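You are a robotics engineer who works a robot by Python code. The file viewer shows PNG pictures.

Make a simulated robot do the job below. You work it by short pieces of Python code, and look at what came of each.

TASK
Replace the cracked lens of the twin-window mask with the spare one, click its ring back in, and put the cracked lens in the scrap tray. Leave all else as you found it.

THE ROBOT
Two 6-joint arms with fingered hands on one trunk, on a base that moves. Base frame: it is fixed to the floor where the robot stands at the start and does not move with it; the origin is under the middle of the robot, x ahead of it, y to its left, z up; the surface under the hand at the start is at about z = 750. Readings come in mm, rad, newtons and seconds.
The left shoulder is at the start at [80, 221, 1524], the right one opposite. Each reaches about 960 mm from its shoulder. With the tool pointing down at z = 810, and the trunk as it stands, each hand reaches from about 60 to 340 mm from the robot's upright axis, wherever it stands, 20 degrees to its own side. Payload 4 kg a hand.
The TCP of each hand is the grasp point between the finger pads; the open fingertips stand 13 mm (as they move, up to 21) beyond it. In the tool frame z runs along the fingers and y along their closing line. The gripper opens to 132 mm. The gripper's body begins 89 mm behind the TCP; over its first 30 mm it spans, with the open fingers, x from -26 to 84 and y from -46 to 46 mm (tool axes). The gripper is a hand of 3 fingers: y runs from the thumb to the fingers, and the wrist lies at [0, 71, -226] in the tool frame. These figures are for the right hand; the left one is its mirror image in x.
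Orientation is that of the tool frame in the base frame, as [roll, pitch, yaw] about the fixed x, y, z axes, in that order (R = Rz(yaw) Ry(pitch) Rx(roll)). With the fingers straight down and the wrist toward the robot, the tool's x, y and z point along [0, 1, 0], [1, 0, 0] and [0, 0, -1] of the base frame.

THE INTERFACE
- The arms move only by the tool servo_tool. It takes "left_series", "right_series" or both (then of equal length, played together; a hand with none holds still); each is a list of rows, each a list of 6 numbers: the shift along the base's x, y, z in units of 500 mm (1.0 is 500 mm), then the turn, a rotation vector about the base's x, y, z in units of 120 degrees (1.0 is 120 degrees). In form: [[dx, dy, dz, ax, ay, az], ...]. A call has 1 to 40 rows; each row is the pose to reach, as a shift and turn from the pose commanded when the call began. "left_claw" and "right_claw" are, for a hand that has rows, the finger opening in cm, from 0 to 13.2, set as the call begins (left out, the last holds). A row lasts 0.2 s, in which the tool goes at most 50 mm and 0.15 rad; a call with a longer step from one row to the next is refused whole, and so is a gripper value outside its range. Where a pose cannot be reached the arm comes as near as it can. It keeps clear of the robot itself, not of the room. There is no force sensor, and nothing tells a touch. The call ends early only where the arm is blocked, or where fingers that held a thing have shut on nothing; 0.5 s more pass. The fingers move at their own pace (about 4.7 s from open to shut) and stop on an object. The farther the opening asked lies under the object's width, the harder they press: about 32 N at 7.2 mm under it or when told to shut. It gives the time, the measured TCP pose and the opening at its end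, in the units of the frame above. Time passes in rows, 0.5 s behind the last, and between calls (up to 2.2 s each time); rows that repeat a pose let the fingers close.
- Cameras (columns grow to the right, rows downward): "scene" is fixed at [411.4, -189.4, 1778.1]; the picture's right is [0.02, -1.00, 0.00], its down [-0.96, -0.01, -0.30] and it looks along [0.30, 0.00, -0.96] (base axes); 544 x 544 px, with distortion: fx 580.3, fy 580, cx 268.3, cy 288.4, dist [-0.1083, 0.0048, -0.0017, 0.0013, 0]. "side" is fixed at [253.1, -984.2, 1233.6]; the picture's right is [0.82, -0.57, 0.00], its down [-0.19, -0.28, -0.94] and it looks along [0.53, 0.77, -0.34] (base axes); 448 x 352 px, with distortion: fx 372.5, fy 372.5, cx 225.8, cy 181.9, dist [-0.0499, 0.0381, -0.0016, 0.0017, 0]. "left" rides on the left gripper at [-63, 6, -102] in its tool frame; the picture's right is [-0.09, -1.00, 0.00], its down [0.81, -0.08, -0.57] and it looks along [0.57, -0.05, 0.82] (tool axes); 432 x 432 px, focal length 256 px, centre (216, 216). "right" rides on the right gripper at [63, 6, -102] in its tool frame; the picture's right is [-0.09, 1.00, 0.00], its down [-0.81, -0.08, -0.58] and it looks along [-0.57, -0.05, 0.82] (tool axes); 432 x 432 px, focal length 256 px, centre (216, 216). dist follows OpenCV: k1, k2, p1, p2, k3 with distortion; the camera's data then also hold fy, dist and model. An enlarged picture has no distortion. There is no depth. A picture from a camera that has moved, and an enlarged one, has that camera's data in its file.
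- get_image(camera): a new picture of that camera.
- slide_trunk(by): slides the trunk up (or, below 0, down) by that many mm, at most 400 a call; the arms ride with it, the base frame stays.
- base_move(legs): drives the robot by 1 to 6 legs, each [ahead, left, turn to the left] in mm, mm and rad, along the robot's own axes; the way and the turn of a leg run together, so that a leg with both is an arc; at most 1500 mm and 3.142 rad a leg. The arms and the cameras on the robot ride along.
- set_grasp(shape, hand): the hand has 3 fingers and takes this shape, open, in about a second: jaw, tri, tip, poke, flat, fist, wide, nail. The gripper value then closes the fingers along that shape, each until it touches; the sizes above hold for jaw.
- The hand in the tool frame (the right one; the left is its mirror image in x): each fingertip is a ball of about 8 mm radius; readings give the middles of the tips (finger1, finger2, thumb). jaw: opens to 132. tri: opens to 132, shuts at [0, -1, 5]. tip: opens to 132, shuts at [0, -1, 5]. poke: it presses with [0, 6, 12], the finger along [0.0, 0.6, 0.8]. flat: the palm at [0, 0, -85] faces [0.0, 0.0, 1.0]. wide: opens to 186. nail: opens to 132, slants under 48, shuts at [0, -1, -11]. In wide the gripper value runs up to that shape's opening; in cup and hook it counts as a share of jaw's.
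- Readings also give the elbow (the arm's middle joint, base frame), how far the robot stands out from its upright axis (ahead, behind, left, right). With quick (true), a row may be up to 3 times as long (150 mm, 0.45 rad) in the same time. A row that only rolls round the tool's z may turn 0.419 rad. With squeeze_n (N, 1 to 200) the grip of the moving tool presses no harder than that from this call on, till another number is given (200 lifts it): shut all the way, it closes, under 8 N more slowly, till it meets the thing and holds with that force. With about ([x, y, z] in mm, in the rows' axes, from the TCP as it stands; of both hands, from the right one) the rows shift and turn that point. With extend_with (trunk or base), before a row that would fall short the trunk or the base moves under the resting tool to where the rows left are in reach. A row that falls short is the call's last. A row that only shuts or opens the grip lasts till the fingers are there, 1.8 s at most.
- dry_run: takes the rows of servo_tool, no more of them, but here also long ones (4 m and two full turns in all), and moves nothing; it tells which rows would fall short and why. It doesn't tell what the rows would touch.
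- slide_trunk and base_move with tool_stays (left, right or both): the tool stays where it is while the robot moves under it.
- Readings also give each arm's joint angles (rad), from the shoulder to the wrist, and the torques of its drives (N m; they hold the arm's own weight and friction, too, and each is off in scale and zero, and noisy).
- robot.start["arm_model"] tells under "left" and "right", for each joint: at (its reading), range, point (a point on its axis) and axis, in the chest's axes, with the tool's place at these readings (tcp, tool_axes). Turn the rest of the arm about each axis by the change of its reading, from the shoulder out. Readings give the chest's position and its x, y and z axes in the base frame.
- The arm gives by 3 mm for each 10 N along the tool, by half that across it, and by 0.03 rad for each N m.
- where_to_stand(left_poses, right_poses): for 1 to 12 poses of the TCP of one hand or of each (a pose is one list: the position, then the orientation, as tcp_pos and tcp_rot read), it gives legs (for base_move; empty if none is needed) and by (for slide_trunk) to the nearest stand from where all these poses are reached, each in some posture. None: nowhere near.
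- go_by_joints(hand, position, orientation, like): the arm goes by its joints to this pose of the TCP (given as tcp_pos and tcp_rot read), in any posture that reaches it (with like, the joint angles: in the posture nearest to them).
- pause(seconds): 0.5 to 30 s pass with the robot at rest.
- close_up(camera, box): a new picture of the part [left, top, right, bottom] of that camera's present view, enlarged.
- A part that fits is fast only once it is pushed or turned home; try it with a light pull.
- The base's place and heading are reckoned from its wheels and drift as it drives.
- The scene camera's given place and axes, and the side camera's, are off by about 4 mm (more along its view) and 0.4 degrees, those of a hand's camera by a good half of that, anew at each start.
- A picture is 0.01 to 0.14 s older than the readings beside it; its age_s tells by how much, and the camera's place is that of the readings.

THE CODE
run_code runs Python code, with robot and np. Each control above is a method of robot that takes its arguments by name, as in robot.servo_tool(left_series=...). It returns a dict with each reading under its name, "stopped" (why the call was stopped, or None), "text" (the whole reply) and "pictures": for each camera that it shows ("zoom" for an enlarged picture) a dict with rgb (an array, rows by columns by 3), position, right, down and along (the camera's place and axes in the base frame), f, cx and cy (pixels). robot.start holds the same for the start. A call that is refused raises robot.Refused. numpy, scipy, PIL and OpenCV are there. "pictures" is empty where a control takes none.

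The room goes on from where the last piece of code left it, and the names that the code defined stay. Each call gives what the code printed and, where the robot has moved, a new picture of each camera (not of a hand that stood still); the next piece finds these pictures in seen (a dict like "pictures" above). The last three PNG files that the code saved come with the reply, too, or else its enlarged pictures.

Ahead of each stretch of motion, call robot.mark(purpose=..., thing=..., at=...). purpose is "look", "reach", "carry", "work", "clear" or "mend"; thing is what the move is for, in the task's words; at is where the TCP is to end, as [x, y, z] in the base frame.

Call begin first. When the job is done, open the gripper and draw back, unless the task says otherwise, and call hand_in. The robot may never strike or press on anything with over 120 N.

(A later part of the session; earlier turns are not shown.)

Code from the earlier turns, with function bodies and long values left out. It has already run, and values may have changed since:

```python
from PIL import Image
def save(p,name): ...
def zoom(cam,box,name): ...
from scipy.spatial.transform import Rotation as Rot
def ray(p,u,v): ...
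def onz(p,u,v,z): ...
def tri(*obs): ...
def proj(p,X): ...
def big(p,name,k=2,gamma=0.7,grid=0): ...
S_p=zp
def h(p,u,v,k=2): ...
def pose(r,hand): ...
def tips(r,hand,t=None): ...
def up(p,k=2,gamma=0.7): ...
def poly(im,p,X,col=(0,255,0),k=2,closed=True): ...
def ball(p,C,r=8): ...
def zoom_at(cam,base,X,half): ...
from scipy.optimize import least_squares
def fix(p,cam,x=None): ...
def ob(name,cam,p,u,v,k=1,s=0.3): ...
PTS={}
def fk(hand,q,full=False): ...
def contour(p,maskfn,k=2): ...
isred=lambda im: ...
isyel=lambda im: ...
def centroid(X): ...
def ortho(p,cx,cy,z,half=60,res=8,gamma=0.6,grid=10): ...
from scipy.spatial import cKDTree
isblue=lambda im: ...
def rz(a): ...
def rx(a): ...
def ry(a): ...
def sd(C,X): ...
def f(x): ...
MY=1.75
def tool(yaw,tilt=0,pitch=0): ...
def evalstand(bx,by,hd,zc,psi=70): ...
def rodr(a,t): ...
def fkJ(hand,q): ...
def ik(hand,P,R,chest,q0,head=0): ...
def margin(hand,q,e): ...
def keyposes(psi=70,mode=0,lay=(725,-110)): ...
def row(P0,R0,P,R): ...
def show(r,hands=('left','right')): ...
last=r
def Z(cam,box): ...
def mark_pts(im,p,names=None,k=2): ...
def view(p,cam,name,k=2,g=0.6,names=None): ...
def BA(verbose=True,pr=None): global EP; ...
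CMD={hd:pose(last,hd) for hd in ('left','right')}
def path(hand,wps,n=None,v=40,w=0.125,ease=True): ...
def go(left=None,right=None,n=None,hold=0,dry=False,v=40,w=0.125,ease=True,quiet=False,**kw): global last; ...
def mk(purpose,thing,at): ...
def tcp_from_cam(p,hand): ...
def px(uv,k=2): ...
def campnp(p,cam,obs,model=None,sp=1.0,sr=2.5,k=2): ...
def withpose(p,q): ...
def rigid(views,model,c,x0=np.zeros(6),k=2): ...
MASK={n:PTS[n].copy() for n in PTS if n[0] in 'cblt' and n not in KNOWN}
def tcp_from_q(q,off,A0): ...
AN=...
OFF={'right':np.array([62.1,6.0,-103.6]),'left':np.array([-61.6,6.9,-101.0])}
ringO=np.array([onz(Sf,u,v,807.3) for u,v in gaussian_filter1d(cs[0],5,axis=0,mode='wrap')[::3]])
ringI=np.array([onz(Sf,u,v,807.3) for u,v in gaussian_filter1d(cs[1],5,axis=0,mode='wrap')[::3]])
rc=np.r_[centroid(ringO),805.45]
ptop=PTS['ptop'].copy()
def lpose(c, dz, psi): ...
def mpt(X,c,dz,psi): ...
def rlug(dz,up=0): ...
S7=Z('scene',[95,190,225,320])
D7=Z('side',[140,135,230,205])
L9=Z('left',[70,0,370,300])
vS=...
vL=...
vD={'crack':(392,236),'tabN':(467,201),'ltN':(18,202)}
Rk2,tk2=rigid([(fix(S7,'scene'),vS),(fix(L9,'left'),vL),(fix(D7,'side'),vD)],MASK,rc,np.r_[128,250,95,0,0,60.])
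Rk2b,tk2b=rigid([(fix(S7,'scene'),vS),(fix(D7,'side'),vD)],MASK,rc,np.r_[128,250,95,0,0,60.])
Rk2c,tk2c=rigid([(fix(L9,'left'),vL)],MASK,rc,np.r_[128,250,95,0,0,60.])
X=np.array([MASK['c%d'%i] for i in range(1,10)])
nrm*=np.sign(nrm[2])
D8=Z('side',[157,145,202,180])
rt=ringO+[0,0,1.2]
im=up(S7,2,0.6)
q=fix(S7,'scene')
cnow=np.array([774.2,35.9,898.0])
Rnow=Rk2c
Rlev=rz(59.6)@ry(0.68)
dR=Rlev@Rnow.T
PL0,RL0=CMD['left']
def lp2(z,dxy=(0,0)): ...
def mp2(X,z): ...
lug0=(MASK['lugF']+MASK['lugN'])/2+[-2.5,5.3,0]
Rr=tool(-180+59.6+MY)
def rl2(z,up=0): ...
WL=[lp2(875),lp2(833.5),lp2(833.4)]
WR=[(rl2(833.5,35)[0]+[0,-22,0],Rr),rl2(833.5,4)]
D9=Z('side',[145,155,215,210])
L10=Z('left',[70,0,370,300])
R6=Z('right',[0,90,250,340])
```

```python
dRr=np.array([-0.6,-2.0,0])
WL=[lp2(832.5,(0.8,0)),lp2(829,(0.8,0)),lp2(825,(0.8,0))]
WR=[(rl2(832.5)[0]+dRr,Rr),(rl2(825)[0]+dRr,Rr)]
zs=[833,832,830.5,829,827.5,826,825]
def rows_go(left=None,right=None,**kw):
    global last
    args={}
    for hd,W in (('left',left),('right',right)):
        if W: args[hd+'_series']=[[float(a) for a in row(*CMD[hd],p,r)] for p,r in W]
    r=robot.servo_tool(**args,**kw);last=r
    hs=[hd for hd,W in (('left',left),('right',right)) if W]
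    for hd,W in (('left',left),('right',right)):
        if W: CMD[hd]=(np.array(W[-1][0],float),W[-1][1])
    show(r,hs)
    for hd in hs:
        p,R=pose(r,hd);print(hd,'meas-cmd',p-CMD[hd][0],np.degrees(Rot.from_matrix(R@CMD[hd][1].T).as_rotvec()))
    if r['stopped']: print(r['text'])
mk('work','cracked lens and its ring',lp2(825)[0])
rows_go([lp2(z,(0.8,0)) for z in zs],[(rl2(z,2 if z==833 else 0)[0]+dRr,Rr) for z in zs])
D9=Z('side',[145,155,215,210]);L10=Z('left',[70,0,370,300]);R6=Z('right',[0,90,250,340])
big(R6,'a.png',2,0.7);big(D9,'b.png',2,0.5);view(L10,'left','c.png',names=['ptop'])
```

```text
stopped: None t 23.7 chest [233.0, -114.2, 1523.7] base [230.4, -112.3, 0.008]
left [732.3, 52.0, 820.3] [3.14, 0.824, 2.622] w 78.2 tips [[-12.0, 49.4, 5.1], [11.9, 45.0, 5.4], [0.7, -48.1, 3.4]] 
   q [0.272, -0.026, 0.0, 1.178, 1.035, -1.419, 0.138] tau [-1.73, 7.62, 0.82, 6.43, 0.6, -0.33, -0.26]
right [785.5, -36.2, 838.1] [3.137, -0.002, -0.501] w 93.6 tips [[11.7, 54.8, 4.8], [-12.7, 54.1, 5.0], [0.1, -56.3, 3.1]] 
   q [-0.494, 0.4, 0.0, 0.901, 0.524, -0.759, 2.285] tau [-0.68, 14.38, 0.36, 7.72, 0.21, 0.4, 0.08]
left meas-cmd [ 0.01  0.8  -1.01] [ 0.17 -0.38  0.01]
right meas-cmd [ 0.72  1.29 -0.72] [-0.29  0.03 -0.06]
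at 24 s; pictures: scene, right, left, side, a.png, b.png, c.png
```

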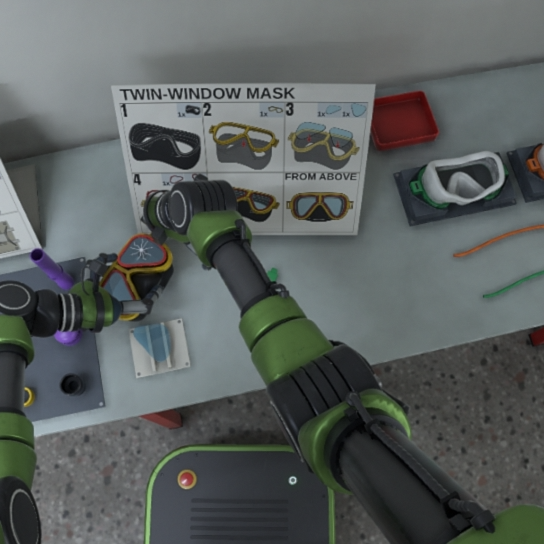

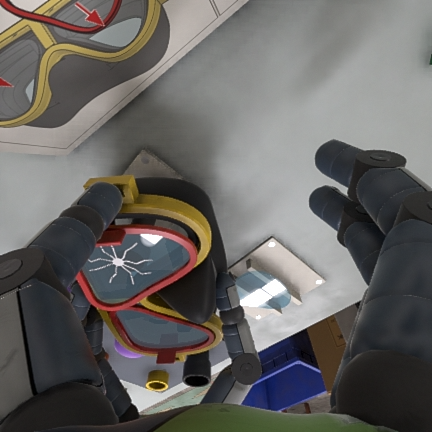

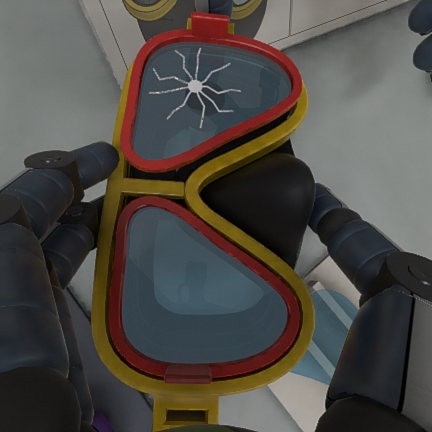

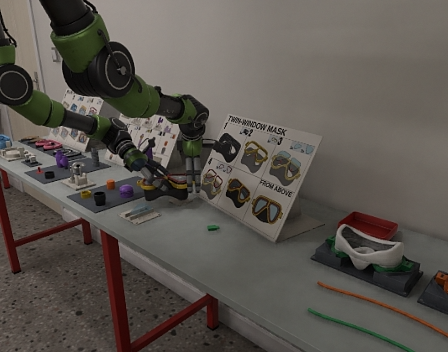

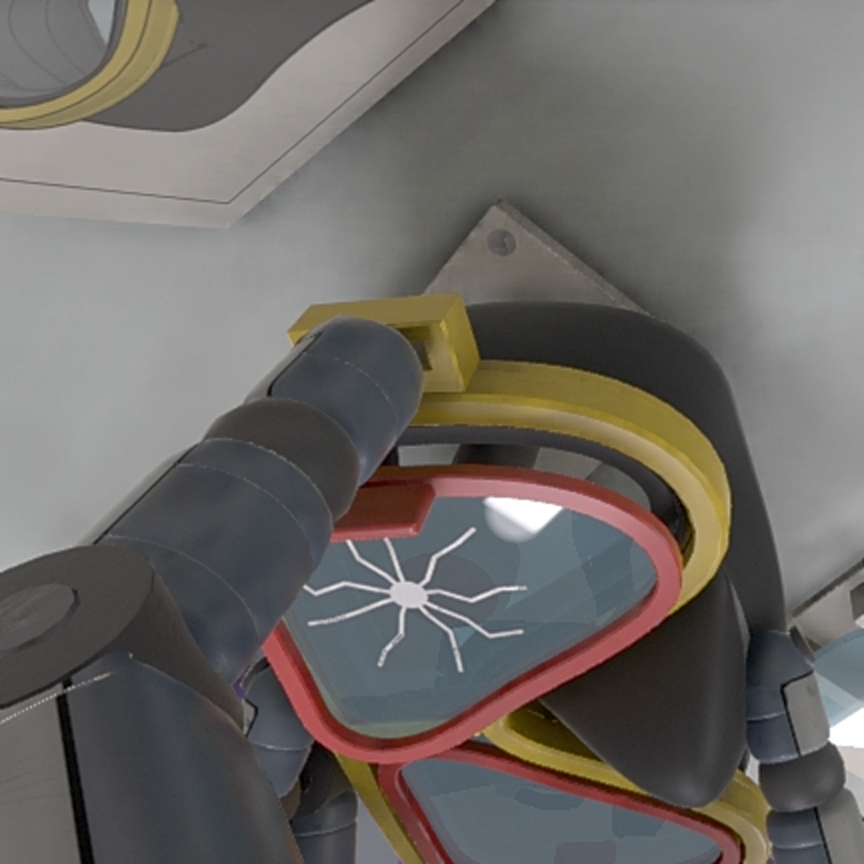

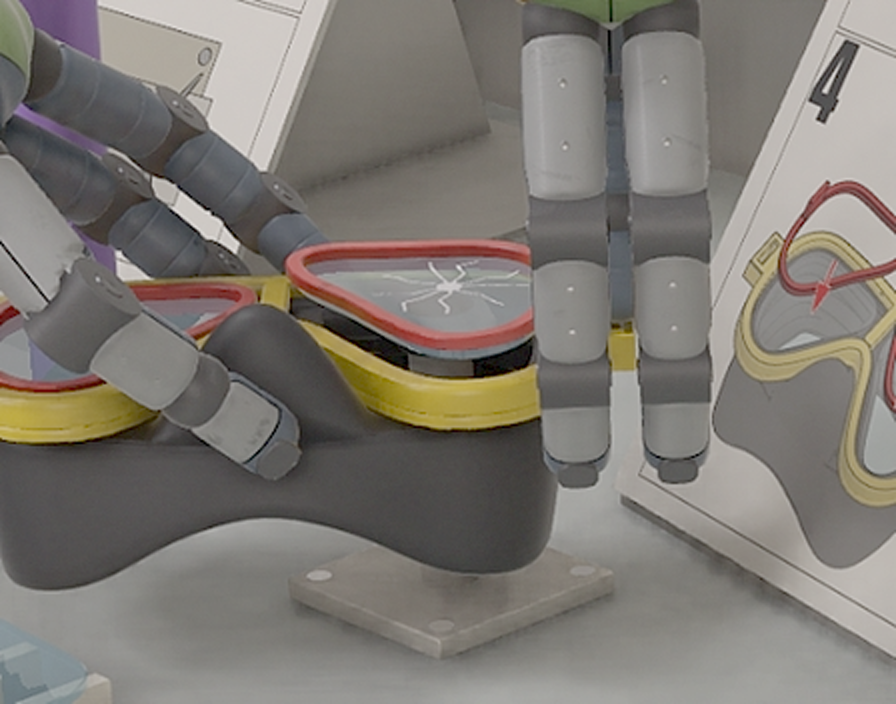

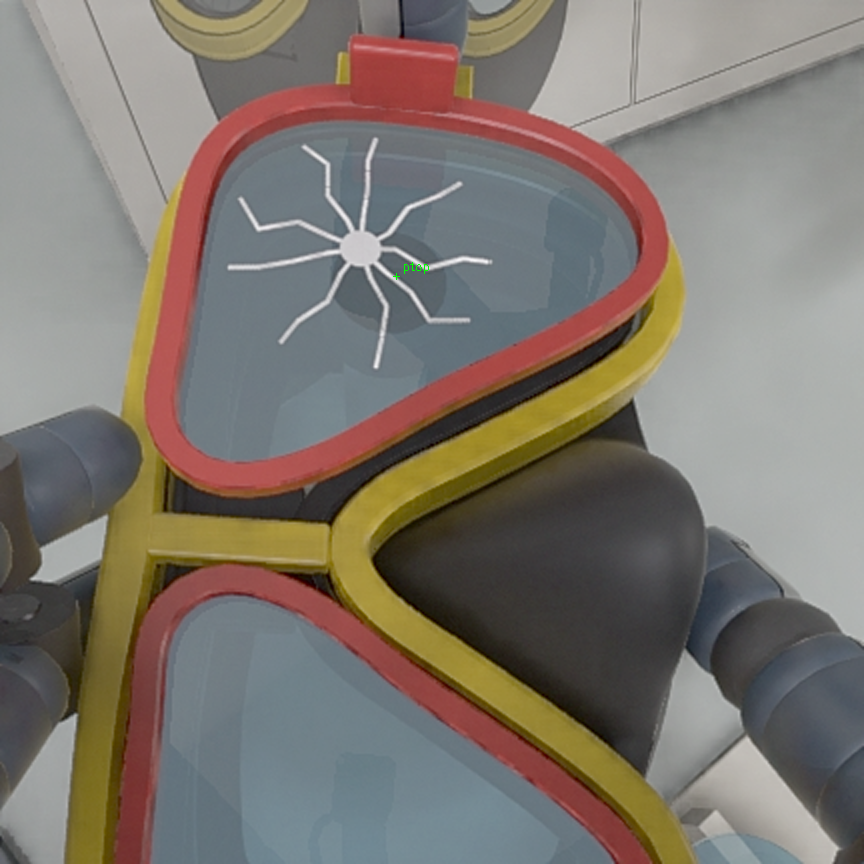

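```python
S8=Z('scene',[95,215,195,315]);S9=Z('scene',[20,215,200,395])
big(S8,'a.png',2,0.7)
Image.fromarray(ortho(fix(S9,'scene'),690,70,760,140,3.8,0.6,grid=20)).save('b.png')
R7=Z('right',[150,210,330,390]);big(R7,'c.png',2,0.6)
```

```text
at 24 s; pictures: a.png, b.png, c.png
```

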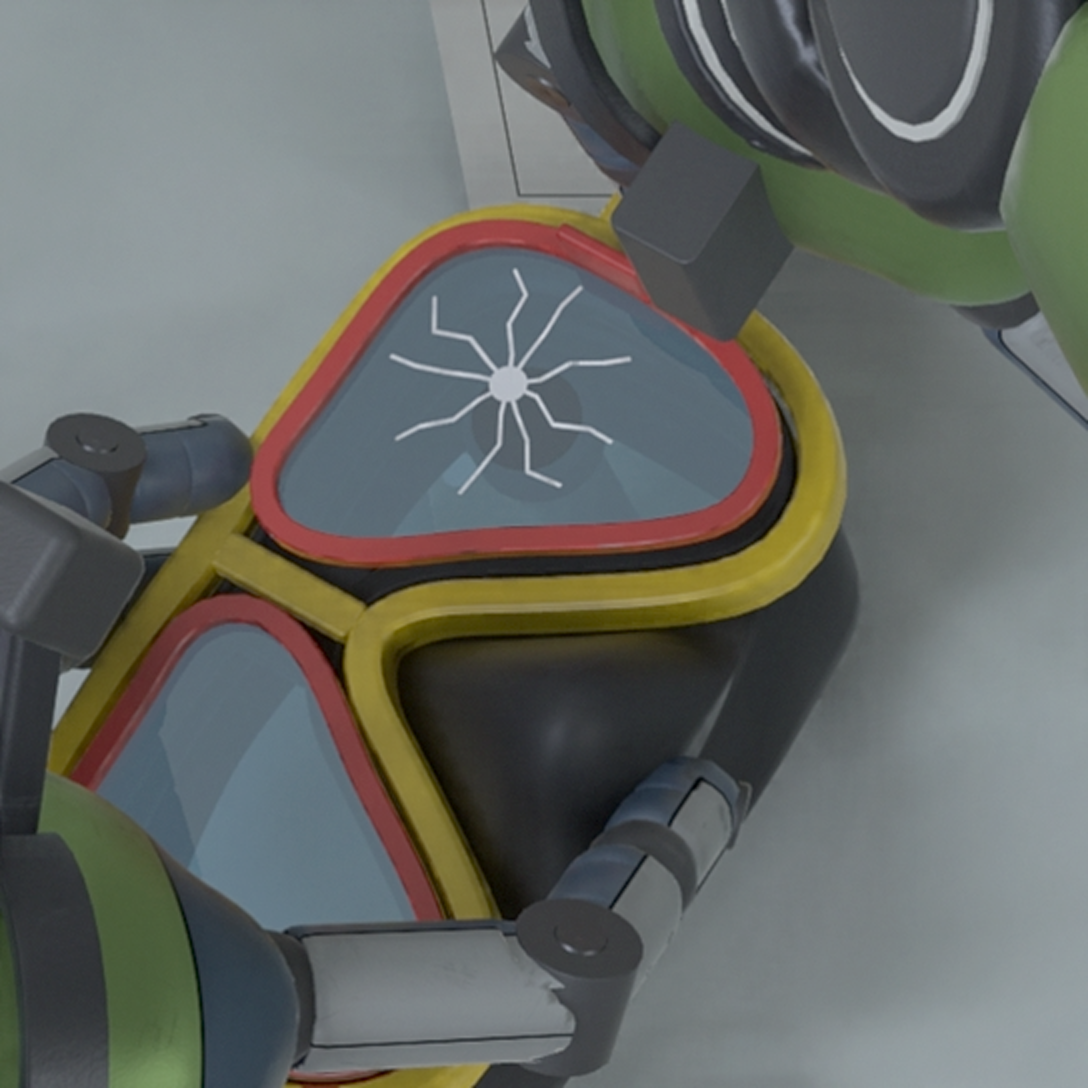

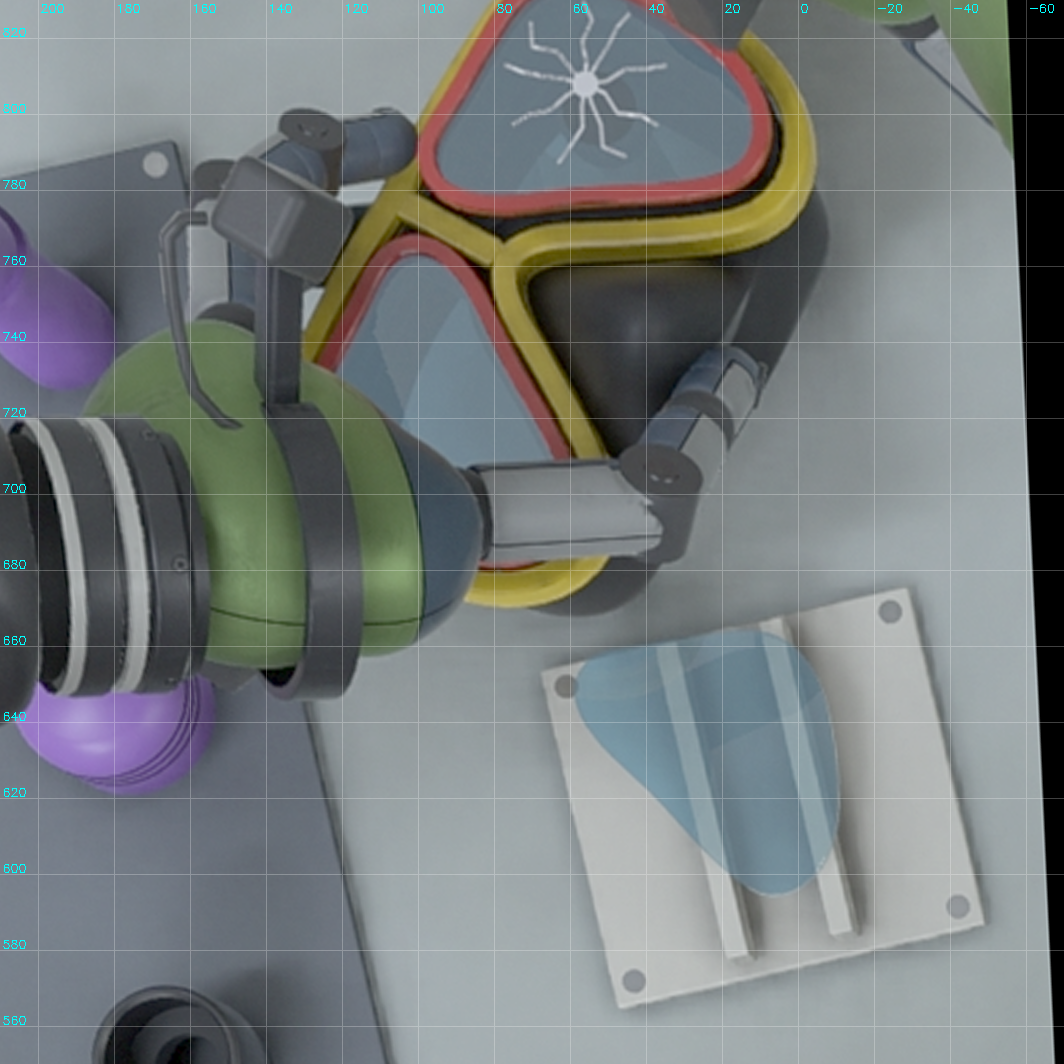

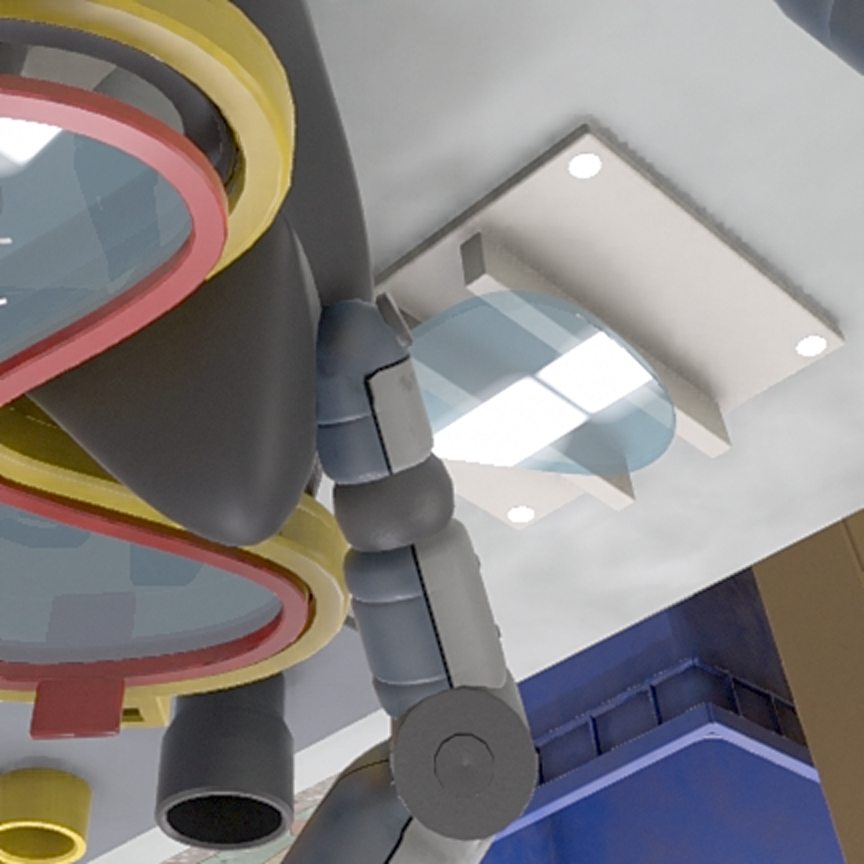

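```python
# clean outlines in the model frame, about the window's middle
def smooth_outline(X,c,nh=14,n=360):
    d=X[:,:2]-c[:2];th=np.arctan2(d[:,1],d[:,0]);r=np.linalg.norm(d,axis=1)
    B=lambda t:np.c_[np.ones(len(t)),np.cos(np.outer(t,np.arange(1,nh+1))),np.sin(np.outer(t,np.arange(1,nh+1)))]
    w=np.ones(len(r))
    for i in range(5):
        co=np.linalg.lstsq(B(th)*w[:,None],r*w,rcond=None)[0];w=1/np.sqrt(1+((B(th)@co-r)/0.15)**2)
    t=np.linspace(-np.pi,np.pi,n,endpoint=False);rr=B(t)@co
    return np.c_[rr*np.cos(t),rr*np.sin(t),np.zeros(n)]
RO=smooth_outline(ringO,rc);RI=smooth_outline(ringI,rc)
def offset(C,d):
    t=np.roll(C,-1,0)-np.roll(C,1,0);t/=np.linalg.norm(t,axis=1)[:,None];return C+d*np.c_[t[:,1],-t[:,0],0*t[:,0]]
def edge_grasp(C,yaw,s=None):
    # closing line along yaw (thumb -> fingers); returns the TCP (xy), ball distances
    O=offset(C,8)@rz(yaw)
    def reach(sv,sign):
        Q=O[sign*O[:,0]>0];Q=Q[np.abs(Q[:,1]-sv)<2.0]
        return np.polyval(np.polyfit(Q[:,1],Q[:,0],1),sv),np.polyfit(Q[:,1],Q[:,0],1)[0]
    if s is None:
        ss=np.arange(-12,12,0.1);s=ss[np.argmin([abs(reach(a+12,1)[0]-reach(a-12,1)[0]) for a in ss])]
    f1,f2,t=reach(s+12,1),reach(s-12,1),reach(s,-1)
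    f=(f1[0]+f2[0])/2;mid=(f+t[0])/2+0.5
    print('s',round(s,1),'fingers',np.round([f1[0],f2[0]],1),'thumb',round(t[0],1),'width',round(f-t[0]-16,1),'slopes',np.degrees(np.arctan([f1[1],f2[1],t[1]])))
    return rz(yaw)@np.array([mid,s,0])
for y in (175,180,185,190): g=edge_grasp(RO,y);print(y,g)
vS={'crack':(508,383),'c1':(390,355),'c2':(435,296),'c3':(515,269),'c4':(582,286),'c5':(631,358),'c6':(613,443),'c7':(561,486),'c8':(459,494),'c9':(395,439)}
vD={'crack':(449,286),'c7':(402,306),'c6':(449,312),'c2':(432,263)}
def planar(views,model,c,x0,base=np.eye(3),k=2,zfix=None):
    def f(x):
        R=rz(x[3])@base;r=[]
        for q,obs in views:
            X=(np.array([model[n] for n in obs])-c)@R.T+x[:3];d=((X-q['position'])@q['along']/q['f'])[:,None]
            r.append(((proj(q,X)-px(list(obs.values()),k))*d).ravel())
        if zfix is not None: r.append([10*(x[2]-zfix)])
        return np.concatenate(r)
    s=least_squares(f,x0);print('planar',s.x,'rms',np.sqrt((s.fun**2).mean()));return s.x
xl=planar([(fix(S8,'scene'),vS),(fix(D9,'side'),vD)],MASK,rc,[774,36,832,60.],ry(0.68))
def hug(p,maskfn,outs,z,x0,k=2,cut=2.0):
    # fit x, y, yaw of outlines to colour edges
    cs=[c for c in contour(p,maskfn,k) if len(c)>60];U=np.vstack(cs)[::4]
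    D=p['along']+((U[:,:1]-p['cx'])*p['right']+(U[:,1:]-p['cy'])*p['down'])/p['f']
    X=p['position']+D*((z-p['position'][2])/D[:,2:]);A=np.vstack(outs)[:,:2]
    N=np.vstack([offset(o,1)-o for o in outs])[:,:2];T=cKDTree(A);x=np.array(x0,float)
    for it in range(30):
        Y=((X-np.r_[x[:2],z])@rz(x[2]))[:,:2];d,i=T.query(Y);m=d<(cut if it>10 else 2*cut)
        r=((Y-A[i])*N[i]).sum(1);w=m/np.sqrt(1+(r/0.4)**2)
        J=np.c_[N[i]@rz(x[2])[:2,:2].T,np.radians(1)*(A[i,0]*N[i,1]-A[i,1]*N[i,0])]
        x+=np.linalg.lstsq(J*w[:,None],r*w,rcond=None)[0]
    print('hug',x,'n',m.sum(),'med',np.median(np.abs(r[m])).round(2));return x
xr=hug(fix(S8,'scene'),isred,[RO,RI],xl[2]+1.8,[774,36,60])
```

```text
s 10.8 fingers [46.7 46.8] thumb -40.5 width 71.3 slopes [-31.22  30.65   7.79]
175 [ -4.53 -10.44   0.  ]
s 8.4 fingers [47.6 47.6] thumb -40.3 width 71.9 slopes [-29.58  31.87   3.95]
180 [-4.14 -8.4   0.  ]
s 6.0 fingers [48.3 48.2] thumb -40.1 width 72.4 slopes [-28.91  31.39   5.14]
185 [-4.04 -6.38  0.  ]
s 3.6 fingers [48.8 48.7] thumb -40.5 width 73.2 slopes [-28.07  30.41   9.76]
190 [-3.94 -4.35  0.  ]
planar [773.1   35.53 834.51  62.4 ] rms 1.968247606705729
hug [773.73  35.68  59.49] n 600 med 0.19
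at 24 s; pictures: none, as the robot has not moved
```

```python
xl=planar([(fix(S8,'scene'),vS),(fix(D9,'side'),{'crack':(449,286)})],MASK,rc,[774,36,832,60.],ry(0.68))
xr=hug(fix(S8,'scene'),isred,[RO,RI],xl[2]+1.8,[774,36,60])
gR=edge_grasp(RO,181)
Rg=tool(xr[2]+181-360);Pg=np.r_[xr[:2],xl[2]+1.7+4.6]+rz(xr[2])@gR;print(Pg)
Pl,Rl=CMD['left'];c0=np.r_[ptop[:2]+[0.8,0],825]
dRm=rz(61.3)@rx(-3.2)@ry(-0.5)@rz(-61.3)
Pdown=np.r_[c0[:2],811.3]+dRm@(Pl-c0);Rdown=dRm@Rl
WL=[(Pdown,Rdown)];Pr=CMD['right'][0]
WR=[(Pr+[2,-1,30],Rr),(Pg+[0,0,27],Rg)]
go(WL,WR,n=7,dry=True)
mk('carry','twin-window mask',Pdown)
go(WL,WR,n=7,right_claw=8.6)
D9=Z('side',[135,160,215,222]);L10=Z('left',[70,0,370,300]);R6=Z('right',[60,20,380,340])
big(R6,'a.png',2,0.7);big(D9,'b.png',2,0.5);view(L10,'left','c.png',names=['ptop'])
```

```text
planar [774.26  35.92 833.25  59.31] rms 0.12226521473026858
hug [774.22  36.    59.52] n 600 med 0.18
s 8.0 fingers [47.7 47.8] thumb -40.2 width 72.0 slopes [-29.71  30.2    3.77]
[779.09  28.36 839.55]
left 7 margins [0.59 0.6  0.61 0.62 0.63 0.61 0.6 ] q [ 0.27  0.01  0.    1.05  1.09 -1.37  0.01]
right 7 margins [0.49 0.58 0.59 0.57 0.52 0.45 0.42] q [-0.6   0.47  0.    0.87  0.43 -0.74  2.46]
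every row is in reach
left fingertips at the last pose, as now bent (base frame): [[767.0, 89.0, 811.0], [751.0, 92.0, 792.0], [711.0, 8.0, 801.0]]
right fingertips at the last pose, as now bent (base frame): [[763.0, -24.0, 862.0], [742.0, -12.0, 862.0], [807.0, 78.0, 862.0]]
stopped: None t 26.2 chest [233.1, -113.9, 1523.7] base [230.4, -112.3, 0.008]
left [731.0, 52.2, 805.6] [3.124, 0.879, 2.607] w 78.1 tips [[-12.0, 49.4, 5.1], [11.9, 45.0, 5.4], [0.7, -48.1, 3.4]] 
   q [0.288, -0.003, 0.0, 1.07, 1.082, -1.381, 0.005] tau [-2.11, 6.78, 0.53, 6.63, 0.57, -0.41, -0.13]
right [778.9, 28.4, 866.0] [3.135, -0.003, -0.509] w 86.4 tips [[11.6, 50.1, 5.6], [-11.5, 50.1, 5.2], [-0.4, -52.1, 4.0]] 
   q [-0.607, 0.473, 0.0, 0.869, 0.417, -0.742, 2.47] tau [-1.12, 16.63, 0.86, 8.16, 0.21, 0.41, 0.09]
left meas-cmd [-1.55  1.11  0.56] [ 0.2  -0.36 -0.16]
right meas-cmd [-0.19  0.04 -0.55] [-0.41  0.04  0.31]
at 26 s; pictures: scene, right, left, side, a.png, b.png, c.png
```

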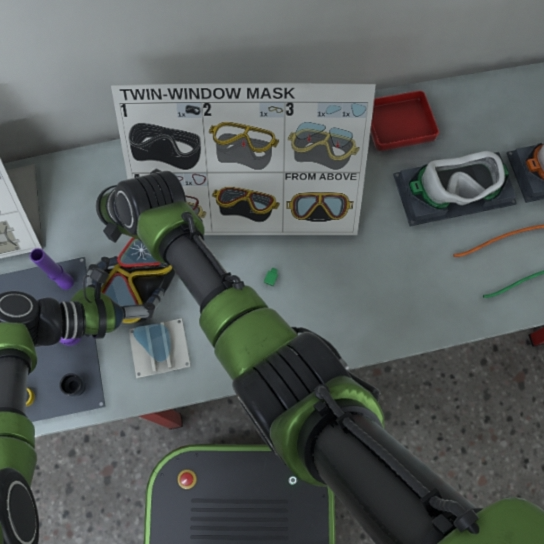

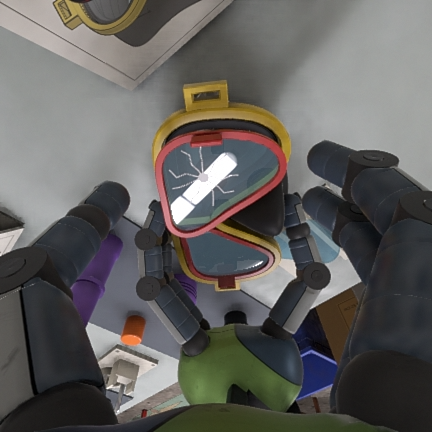

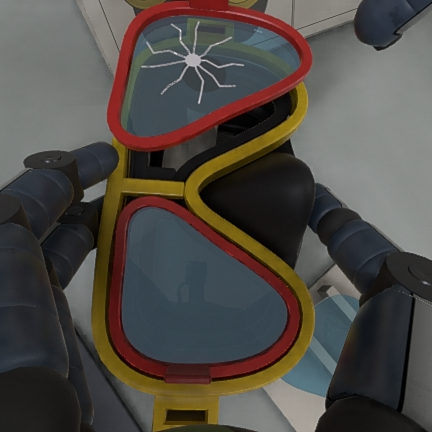

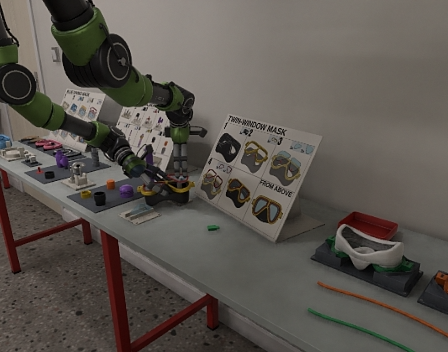

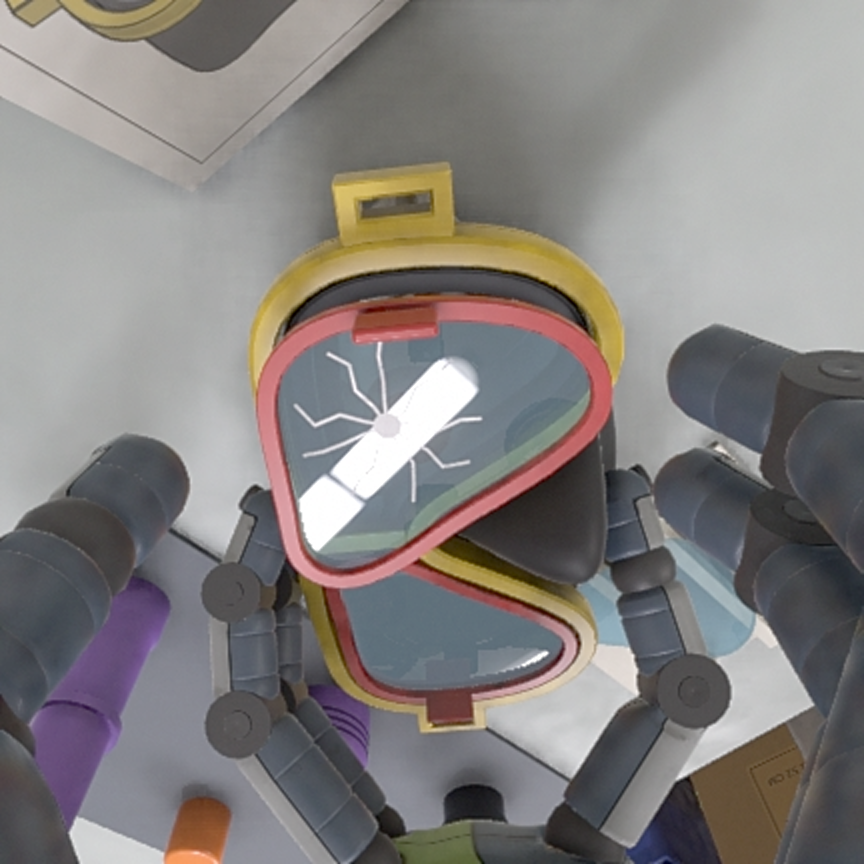

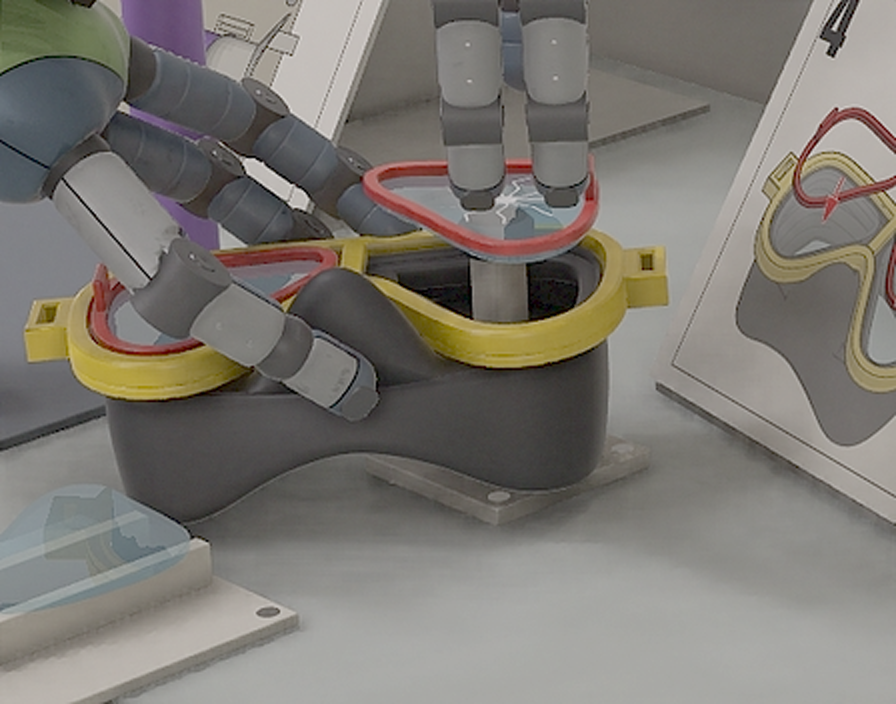

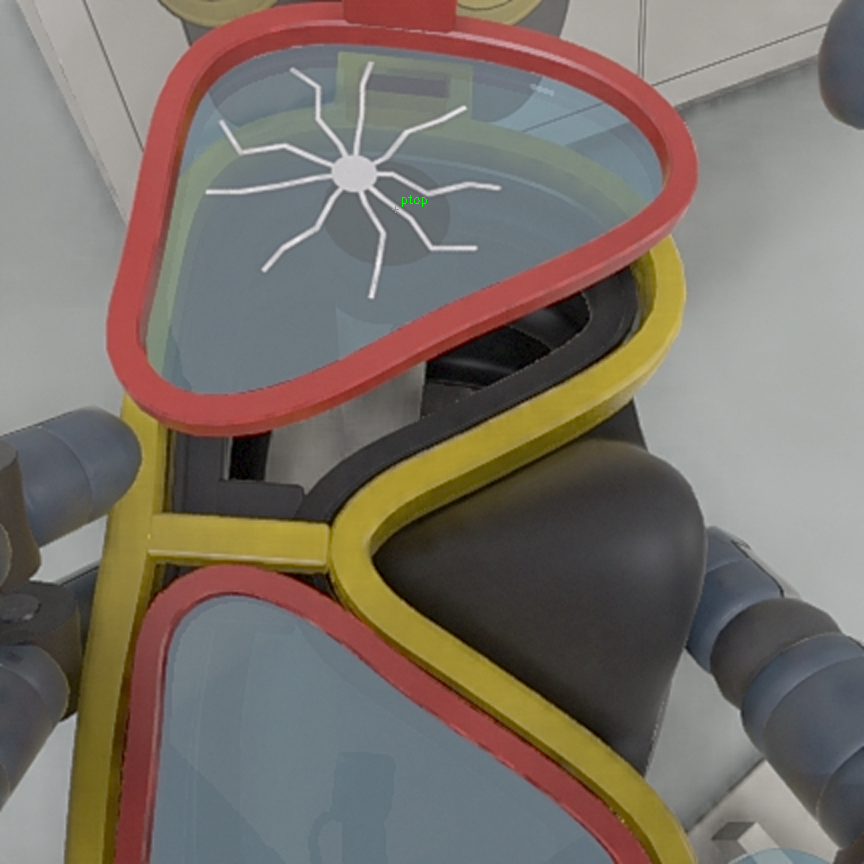

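```python
Rx=rz(xl[3])@ry(0.68);ML={n:Rx@(X-rc)+xl[:3] for n,X in MASK.items()}
R6q=campnp(R6,'right',{'crack':(388,426),'c1':(303,457),'c2':(294,403),'c3':(327,353),'c6':(482,418),'c7':(470,463),'c8':(414,502),'tabF':(356,336),'tabN':(437,331)},ML,sp=1.5)
P,R=tcp_from_q(R6q,OFF['right'],AN['right']);print(P,CMD['right'][0],Rot.from_matrix(R@Rg.T).as_rotvec(degrees=True))
im=up(R6)
for C in P+np.array(last['right_fingertips'])@R.T: poly(im,R6q,ball(R6q,C))
for o in (offset(RO,-0.3),offset(RI,0.3)): poly(im,R6q,o@rz(xr[2]).T+np.r_[xr[:2],xl[2]+3.3])
Image.fromarray(im).save('a.png')
D10=Z('side',[162,163,198,191]);q=fix(D10,'side');im=up(D10,2,0.5)
for C in P+np.array(last['right_fingertips'])@R.T: poly(im,q,ball(q,C))
for z in (0,3.3): poly(im,q,offset(RO,-0.3)@rz(xr[2]).T+np.r_[xr[:2],xl[2]+z])
Image.fromarray(im).save('b.png')
L10q=campnp(L10,'left',{'crack':(354,173),'c1':(206,192),'c2':(220,121),'c3':(291,68),'c4':(371,62),'c5':(466,107),'c6':(501,188),'c7':(477,248),'c8':(371,298),'c9':(263,271)},ML,sp=1.5)
print(tcp_from_q(L10q,OFF['left'],AN['left'])[0],CMD['left'][0])
```

```text
pnp right [-0.45  0.1   0.26 -1.04  0.47 -1.27] rms 0.18889919858673765
[780.18  29.35 865.05] [779.09  28.36 866.55] [-0.26  0.18  0.31]
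pnp left [ 1.6  -1.65 -0.3   0.64  0.41  0.65] rms 0.039904935267015725
[730.96  48.58 803.6 ] [732.55  51.09 805.04]
at 26 s; pictures: a.png, b.png
```

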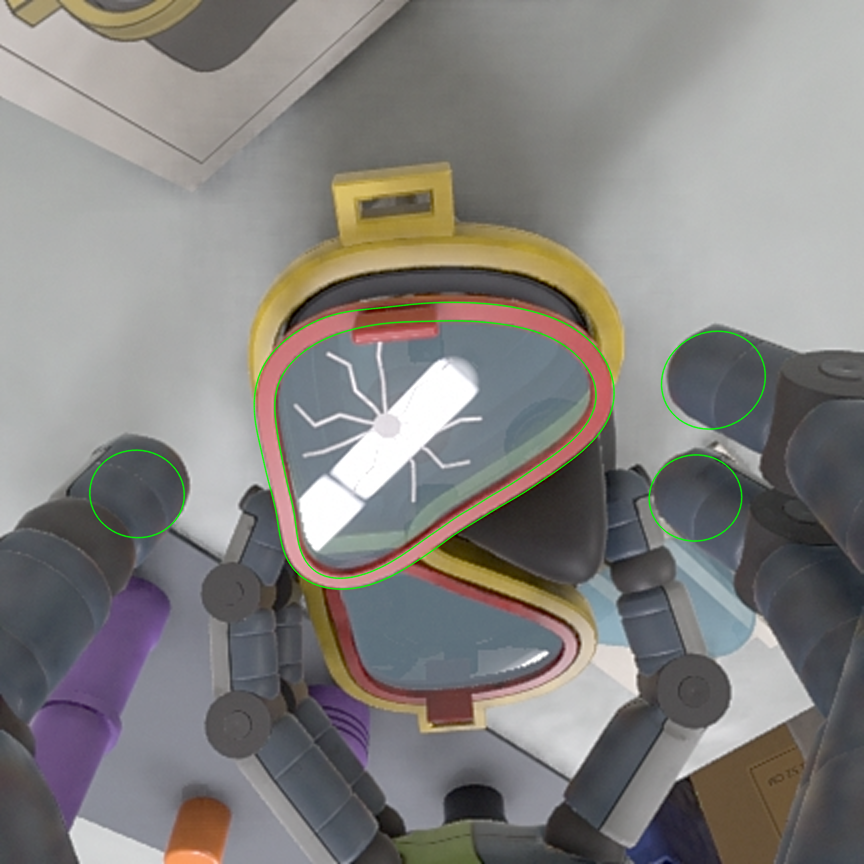

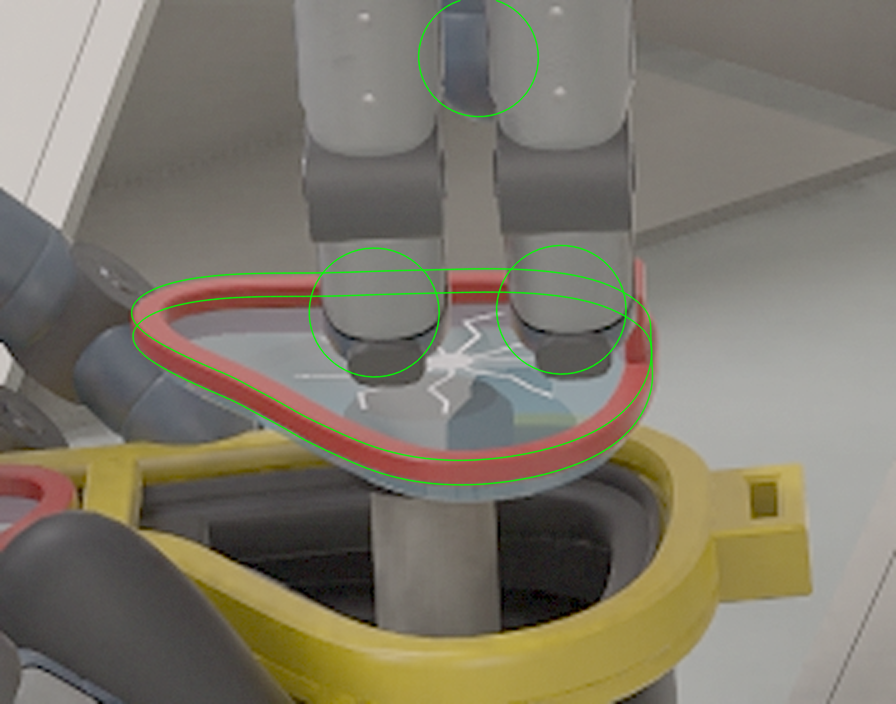

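```python
Pg2=Pg+[-1.4,-0.5,1.0]
Pl,Rl=CMD['left'];MASKGRIP=(Pl.copy(),Rl.copy());L_maskref=L10
zb=-Rl[:,2]
P_,R_=path('left',[(Pl+zb*35+[0,0,8],Rl),(np.array([665,82,878.]),tool(50,-36))],7)
Lrows=[(Pl,Rl)]*2+list(zip(P_,R_))
P_,R_=path('right',[(Pg2+[0,0,12],Rg),(Pg2,Rg)],9)
mk('reach','ring of the cracked lens',Pg2)
rows_go(Lrows,list(zip(P_,R_)),left_claw=10.4,right_claw=8.2)
D11=Z('side',[162,163,198,191]);R8=Z('right',[60,60,380,380]);L11=Z('left',[90,0,390,300])
big(R8,'a.png',2,0.7);big(D11,'b.png',2,0.5);big(L11,'c.png',2,0.6)
```

```text
stopped: None t 28.5 chest [232.8, -114.0, 1523.7] base [230.4, -112.3, 0.008]
left [662.8, 81.6, 877.6] [3.137, 0.629, 2.435] w 104.1 tips [[-13.0, 59.6, 5.5], [12.0, 59.7, 4.5], [0.4, -61.4, 4.1]] 
   q [0.365, -0.14, 0.0, 1.567, 0.812, -1.827, 0.307] tau [-2.3, 5.7, 0.76, 6.49, 0.32, -0.43, -0.16]
right [778.5, 29.0, 839.6] [3.135, -0.003, -0.511] w 83.2 tips [[12.3, 49.4, 4.4], [-11.9, 49.2, 5.1], [0.2, -50.2, 5.8]] 
   q [-0.607, 0.515, 0.0, 0.716, 0.476, -0.642, 2.395] tau [-0.91, 17.41, 0.41, 7.48, 0.26, 0.5, 0.06]
left meas-cmd [-2.2 -0.4 -0.4] [ 0.14 -0.17 -0.33]
right meas-cmd [ 0.81  1.14 -0.95] [-0.41  0.04  0.2 ]
at 29 s; pictures: scene, right, left, side, a.png, b.png, c.png
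```

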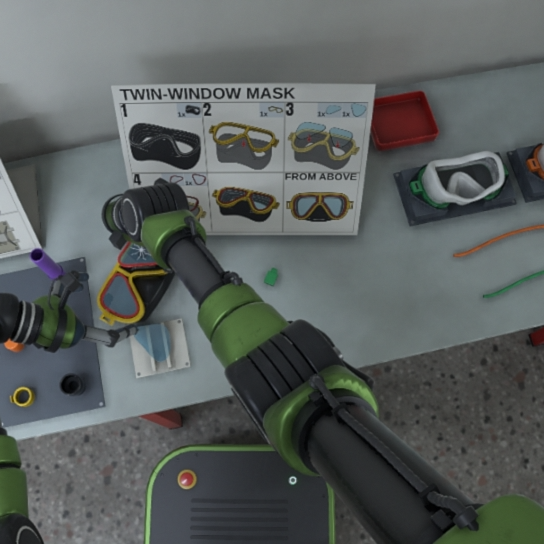

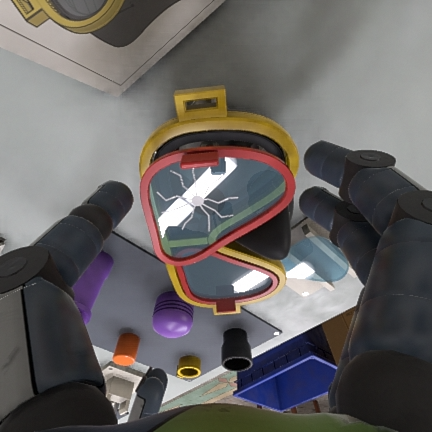

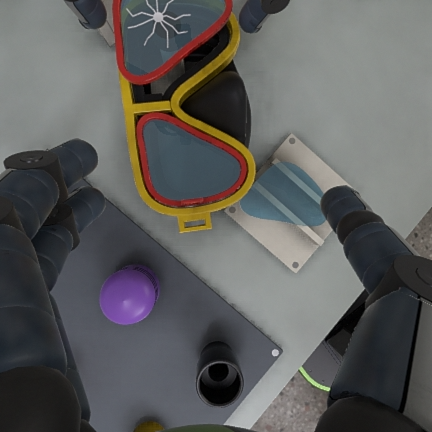

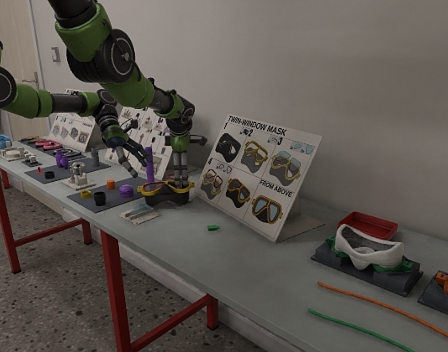

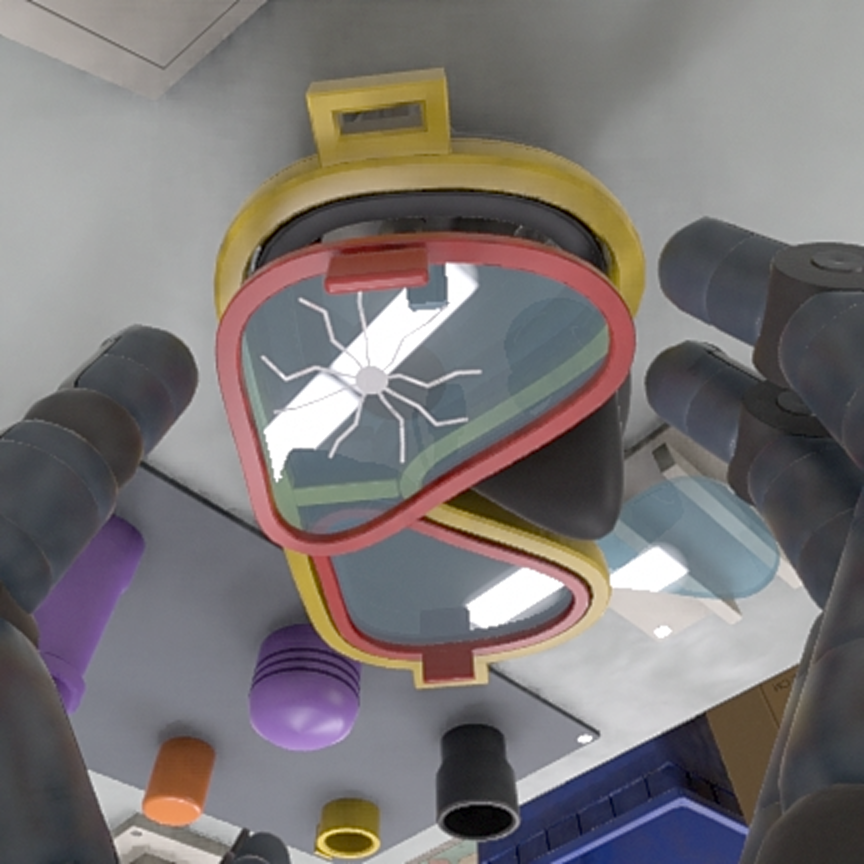

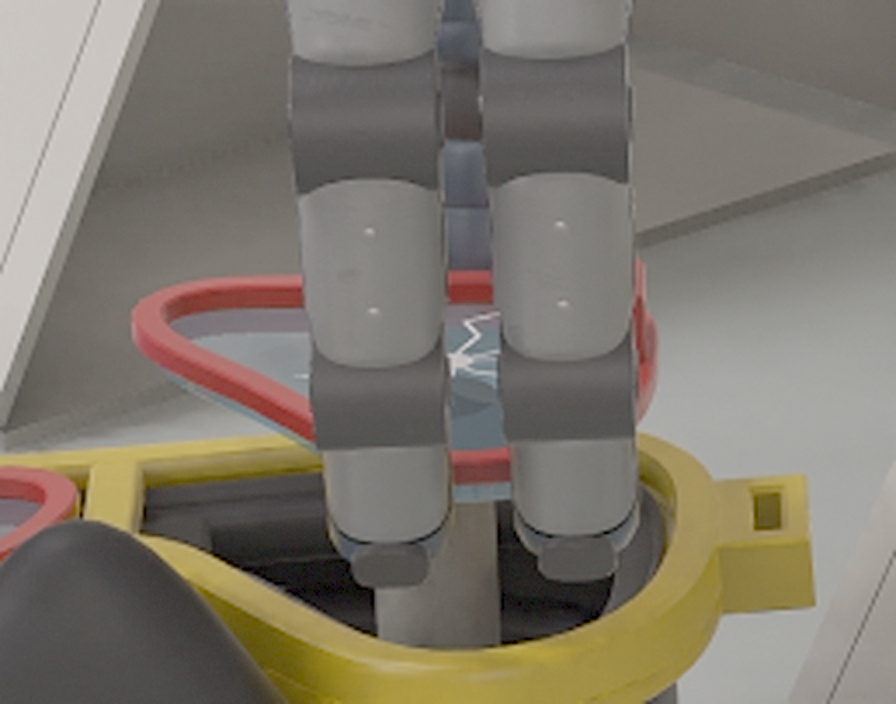

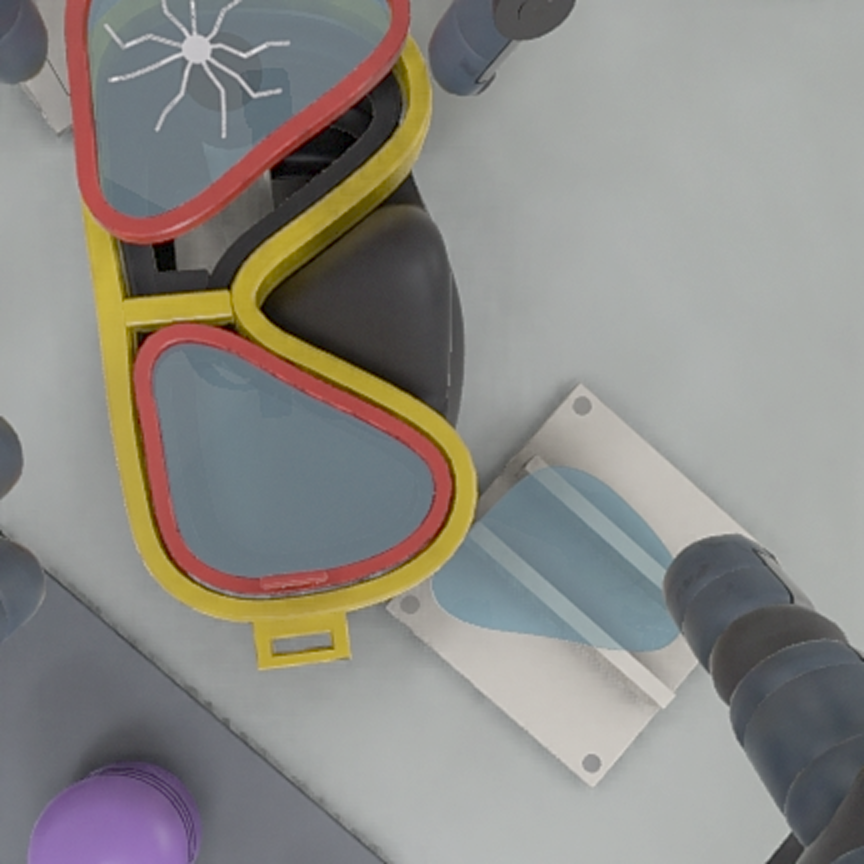

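```python
R8q=campnp(R8,'right',{'crack':(371,380),'c1':(274,412),'c2':(261,356),'c3':(299,298),'c4':(361,292),'c6':(482,372),'c7':(468,421),'c8':(402,463),'c9':(330,458),'tabF':(326,286),'tabN':(427,279)},ML,sp=1.5)
P,R=tcp_from_q(R8q,OFF['right'],AN['right']);print(P,Pg)
TT=P+np.array([[12,49.3,4.9],[-12,49.3,4.9],[0,-50.2,4.5]])@R.T;print(TT)
ringW=offset(RO,-0.3)@rz(xr[2]).T+np.r_[xr[:2],xl[2]+1.65]
print('gaps',-sd(ringW,TT)-8)
L11q=campnp(L11,'left',{'crack':(196,49),'c1':(109,80),'c2':(106,24),'c6':(290,44),'c7':(282,91),'c8':(224,138),'c9':(156,131),'rk4':(582,405),'rk3':(410,604),'rk1':(591,763)},{**ML,**{n:PTS[n] for n in ('rk1','rk3','rk4')}},sp=1.5)
print(tcp_from_q(L11q,OFF['left'],AN['left'])[0],CMD['left'][0])
im=up(L11)
for C in TT: poly(im,L11q,ball(L11q,C))
poly(im,L11q,ringW)
Image.fromarray(im[:300,:600].repeat(2,0).repeat(2,1)).save('a.png')
q=fix(D11,'side');im=up(D11,2,0.5)
for C in TT: poly(im,q,ball(q,C))
Image.fromarray(im).save('b.png')
```

```text
pnp right [ 0.76 -0.91 -0.06 -0.95 -1.44 -2.32] rms 0.4796244450711926
[779.17  27.34 839.69] [779.09  28.36 839.55]
[[765.58 -21.57 835.02]
 [744.63  -9.86 835.01]
 [803.64  71.14 834.95]]
gaps [6.53 5.88 5.14]
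pnp left [ 1.72 -1.44 -0.51 -1.98  1.35  0.68] rms 0.12838918229461654
[662.55  79.52 877.13] [665.  82. 878.]
at 29 s; pictures: a.png, b.png
```

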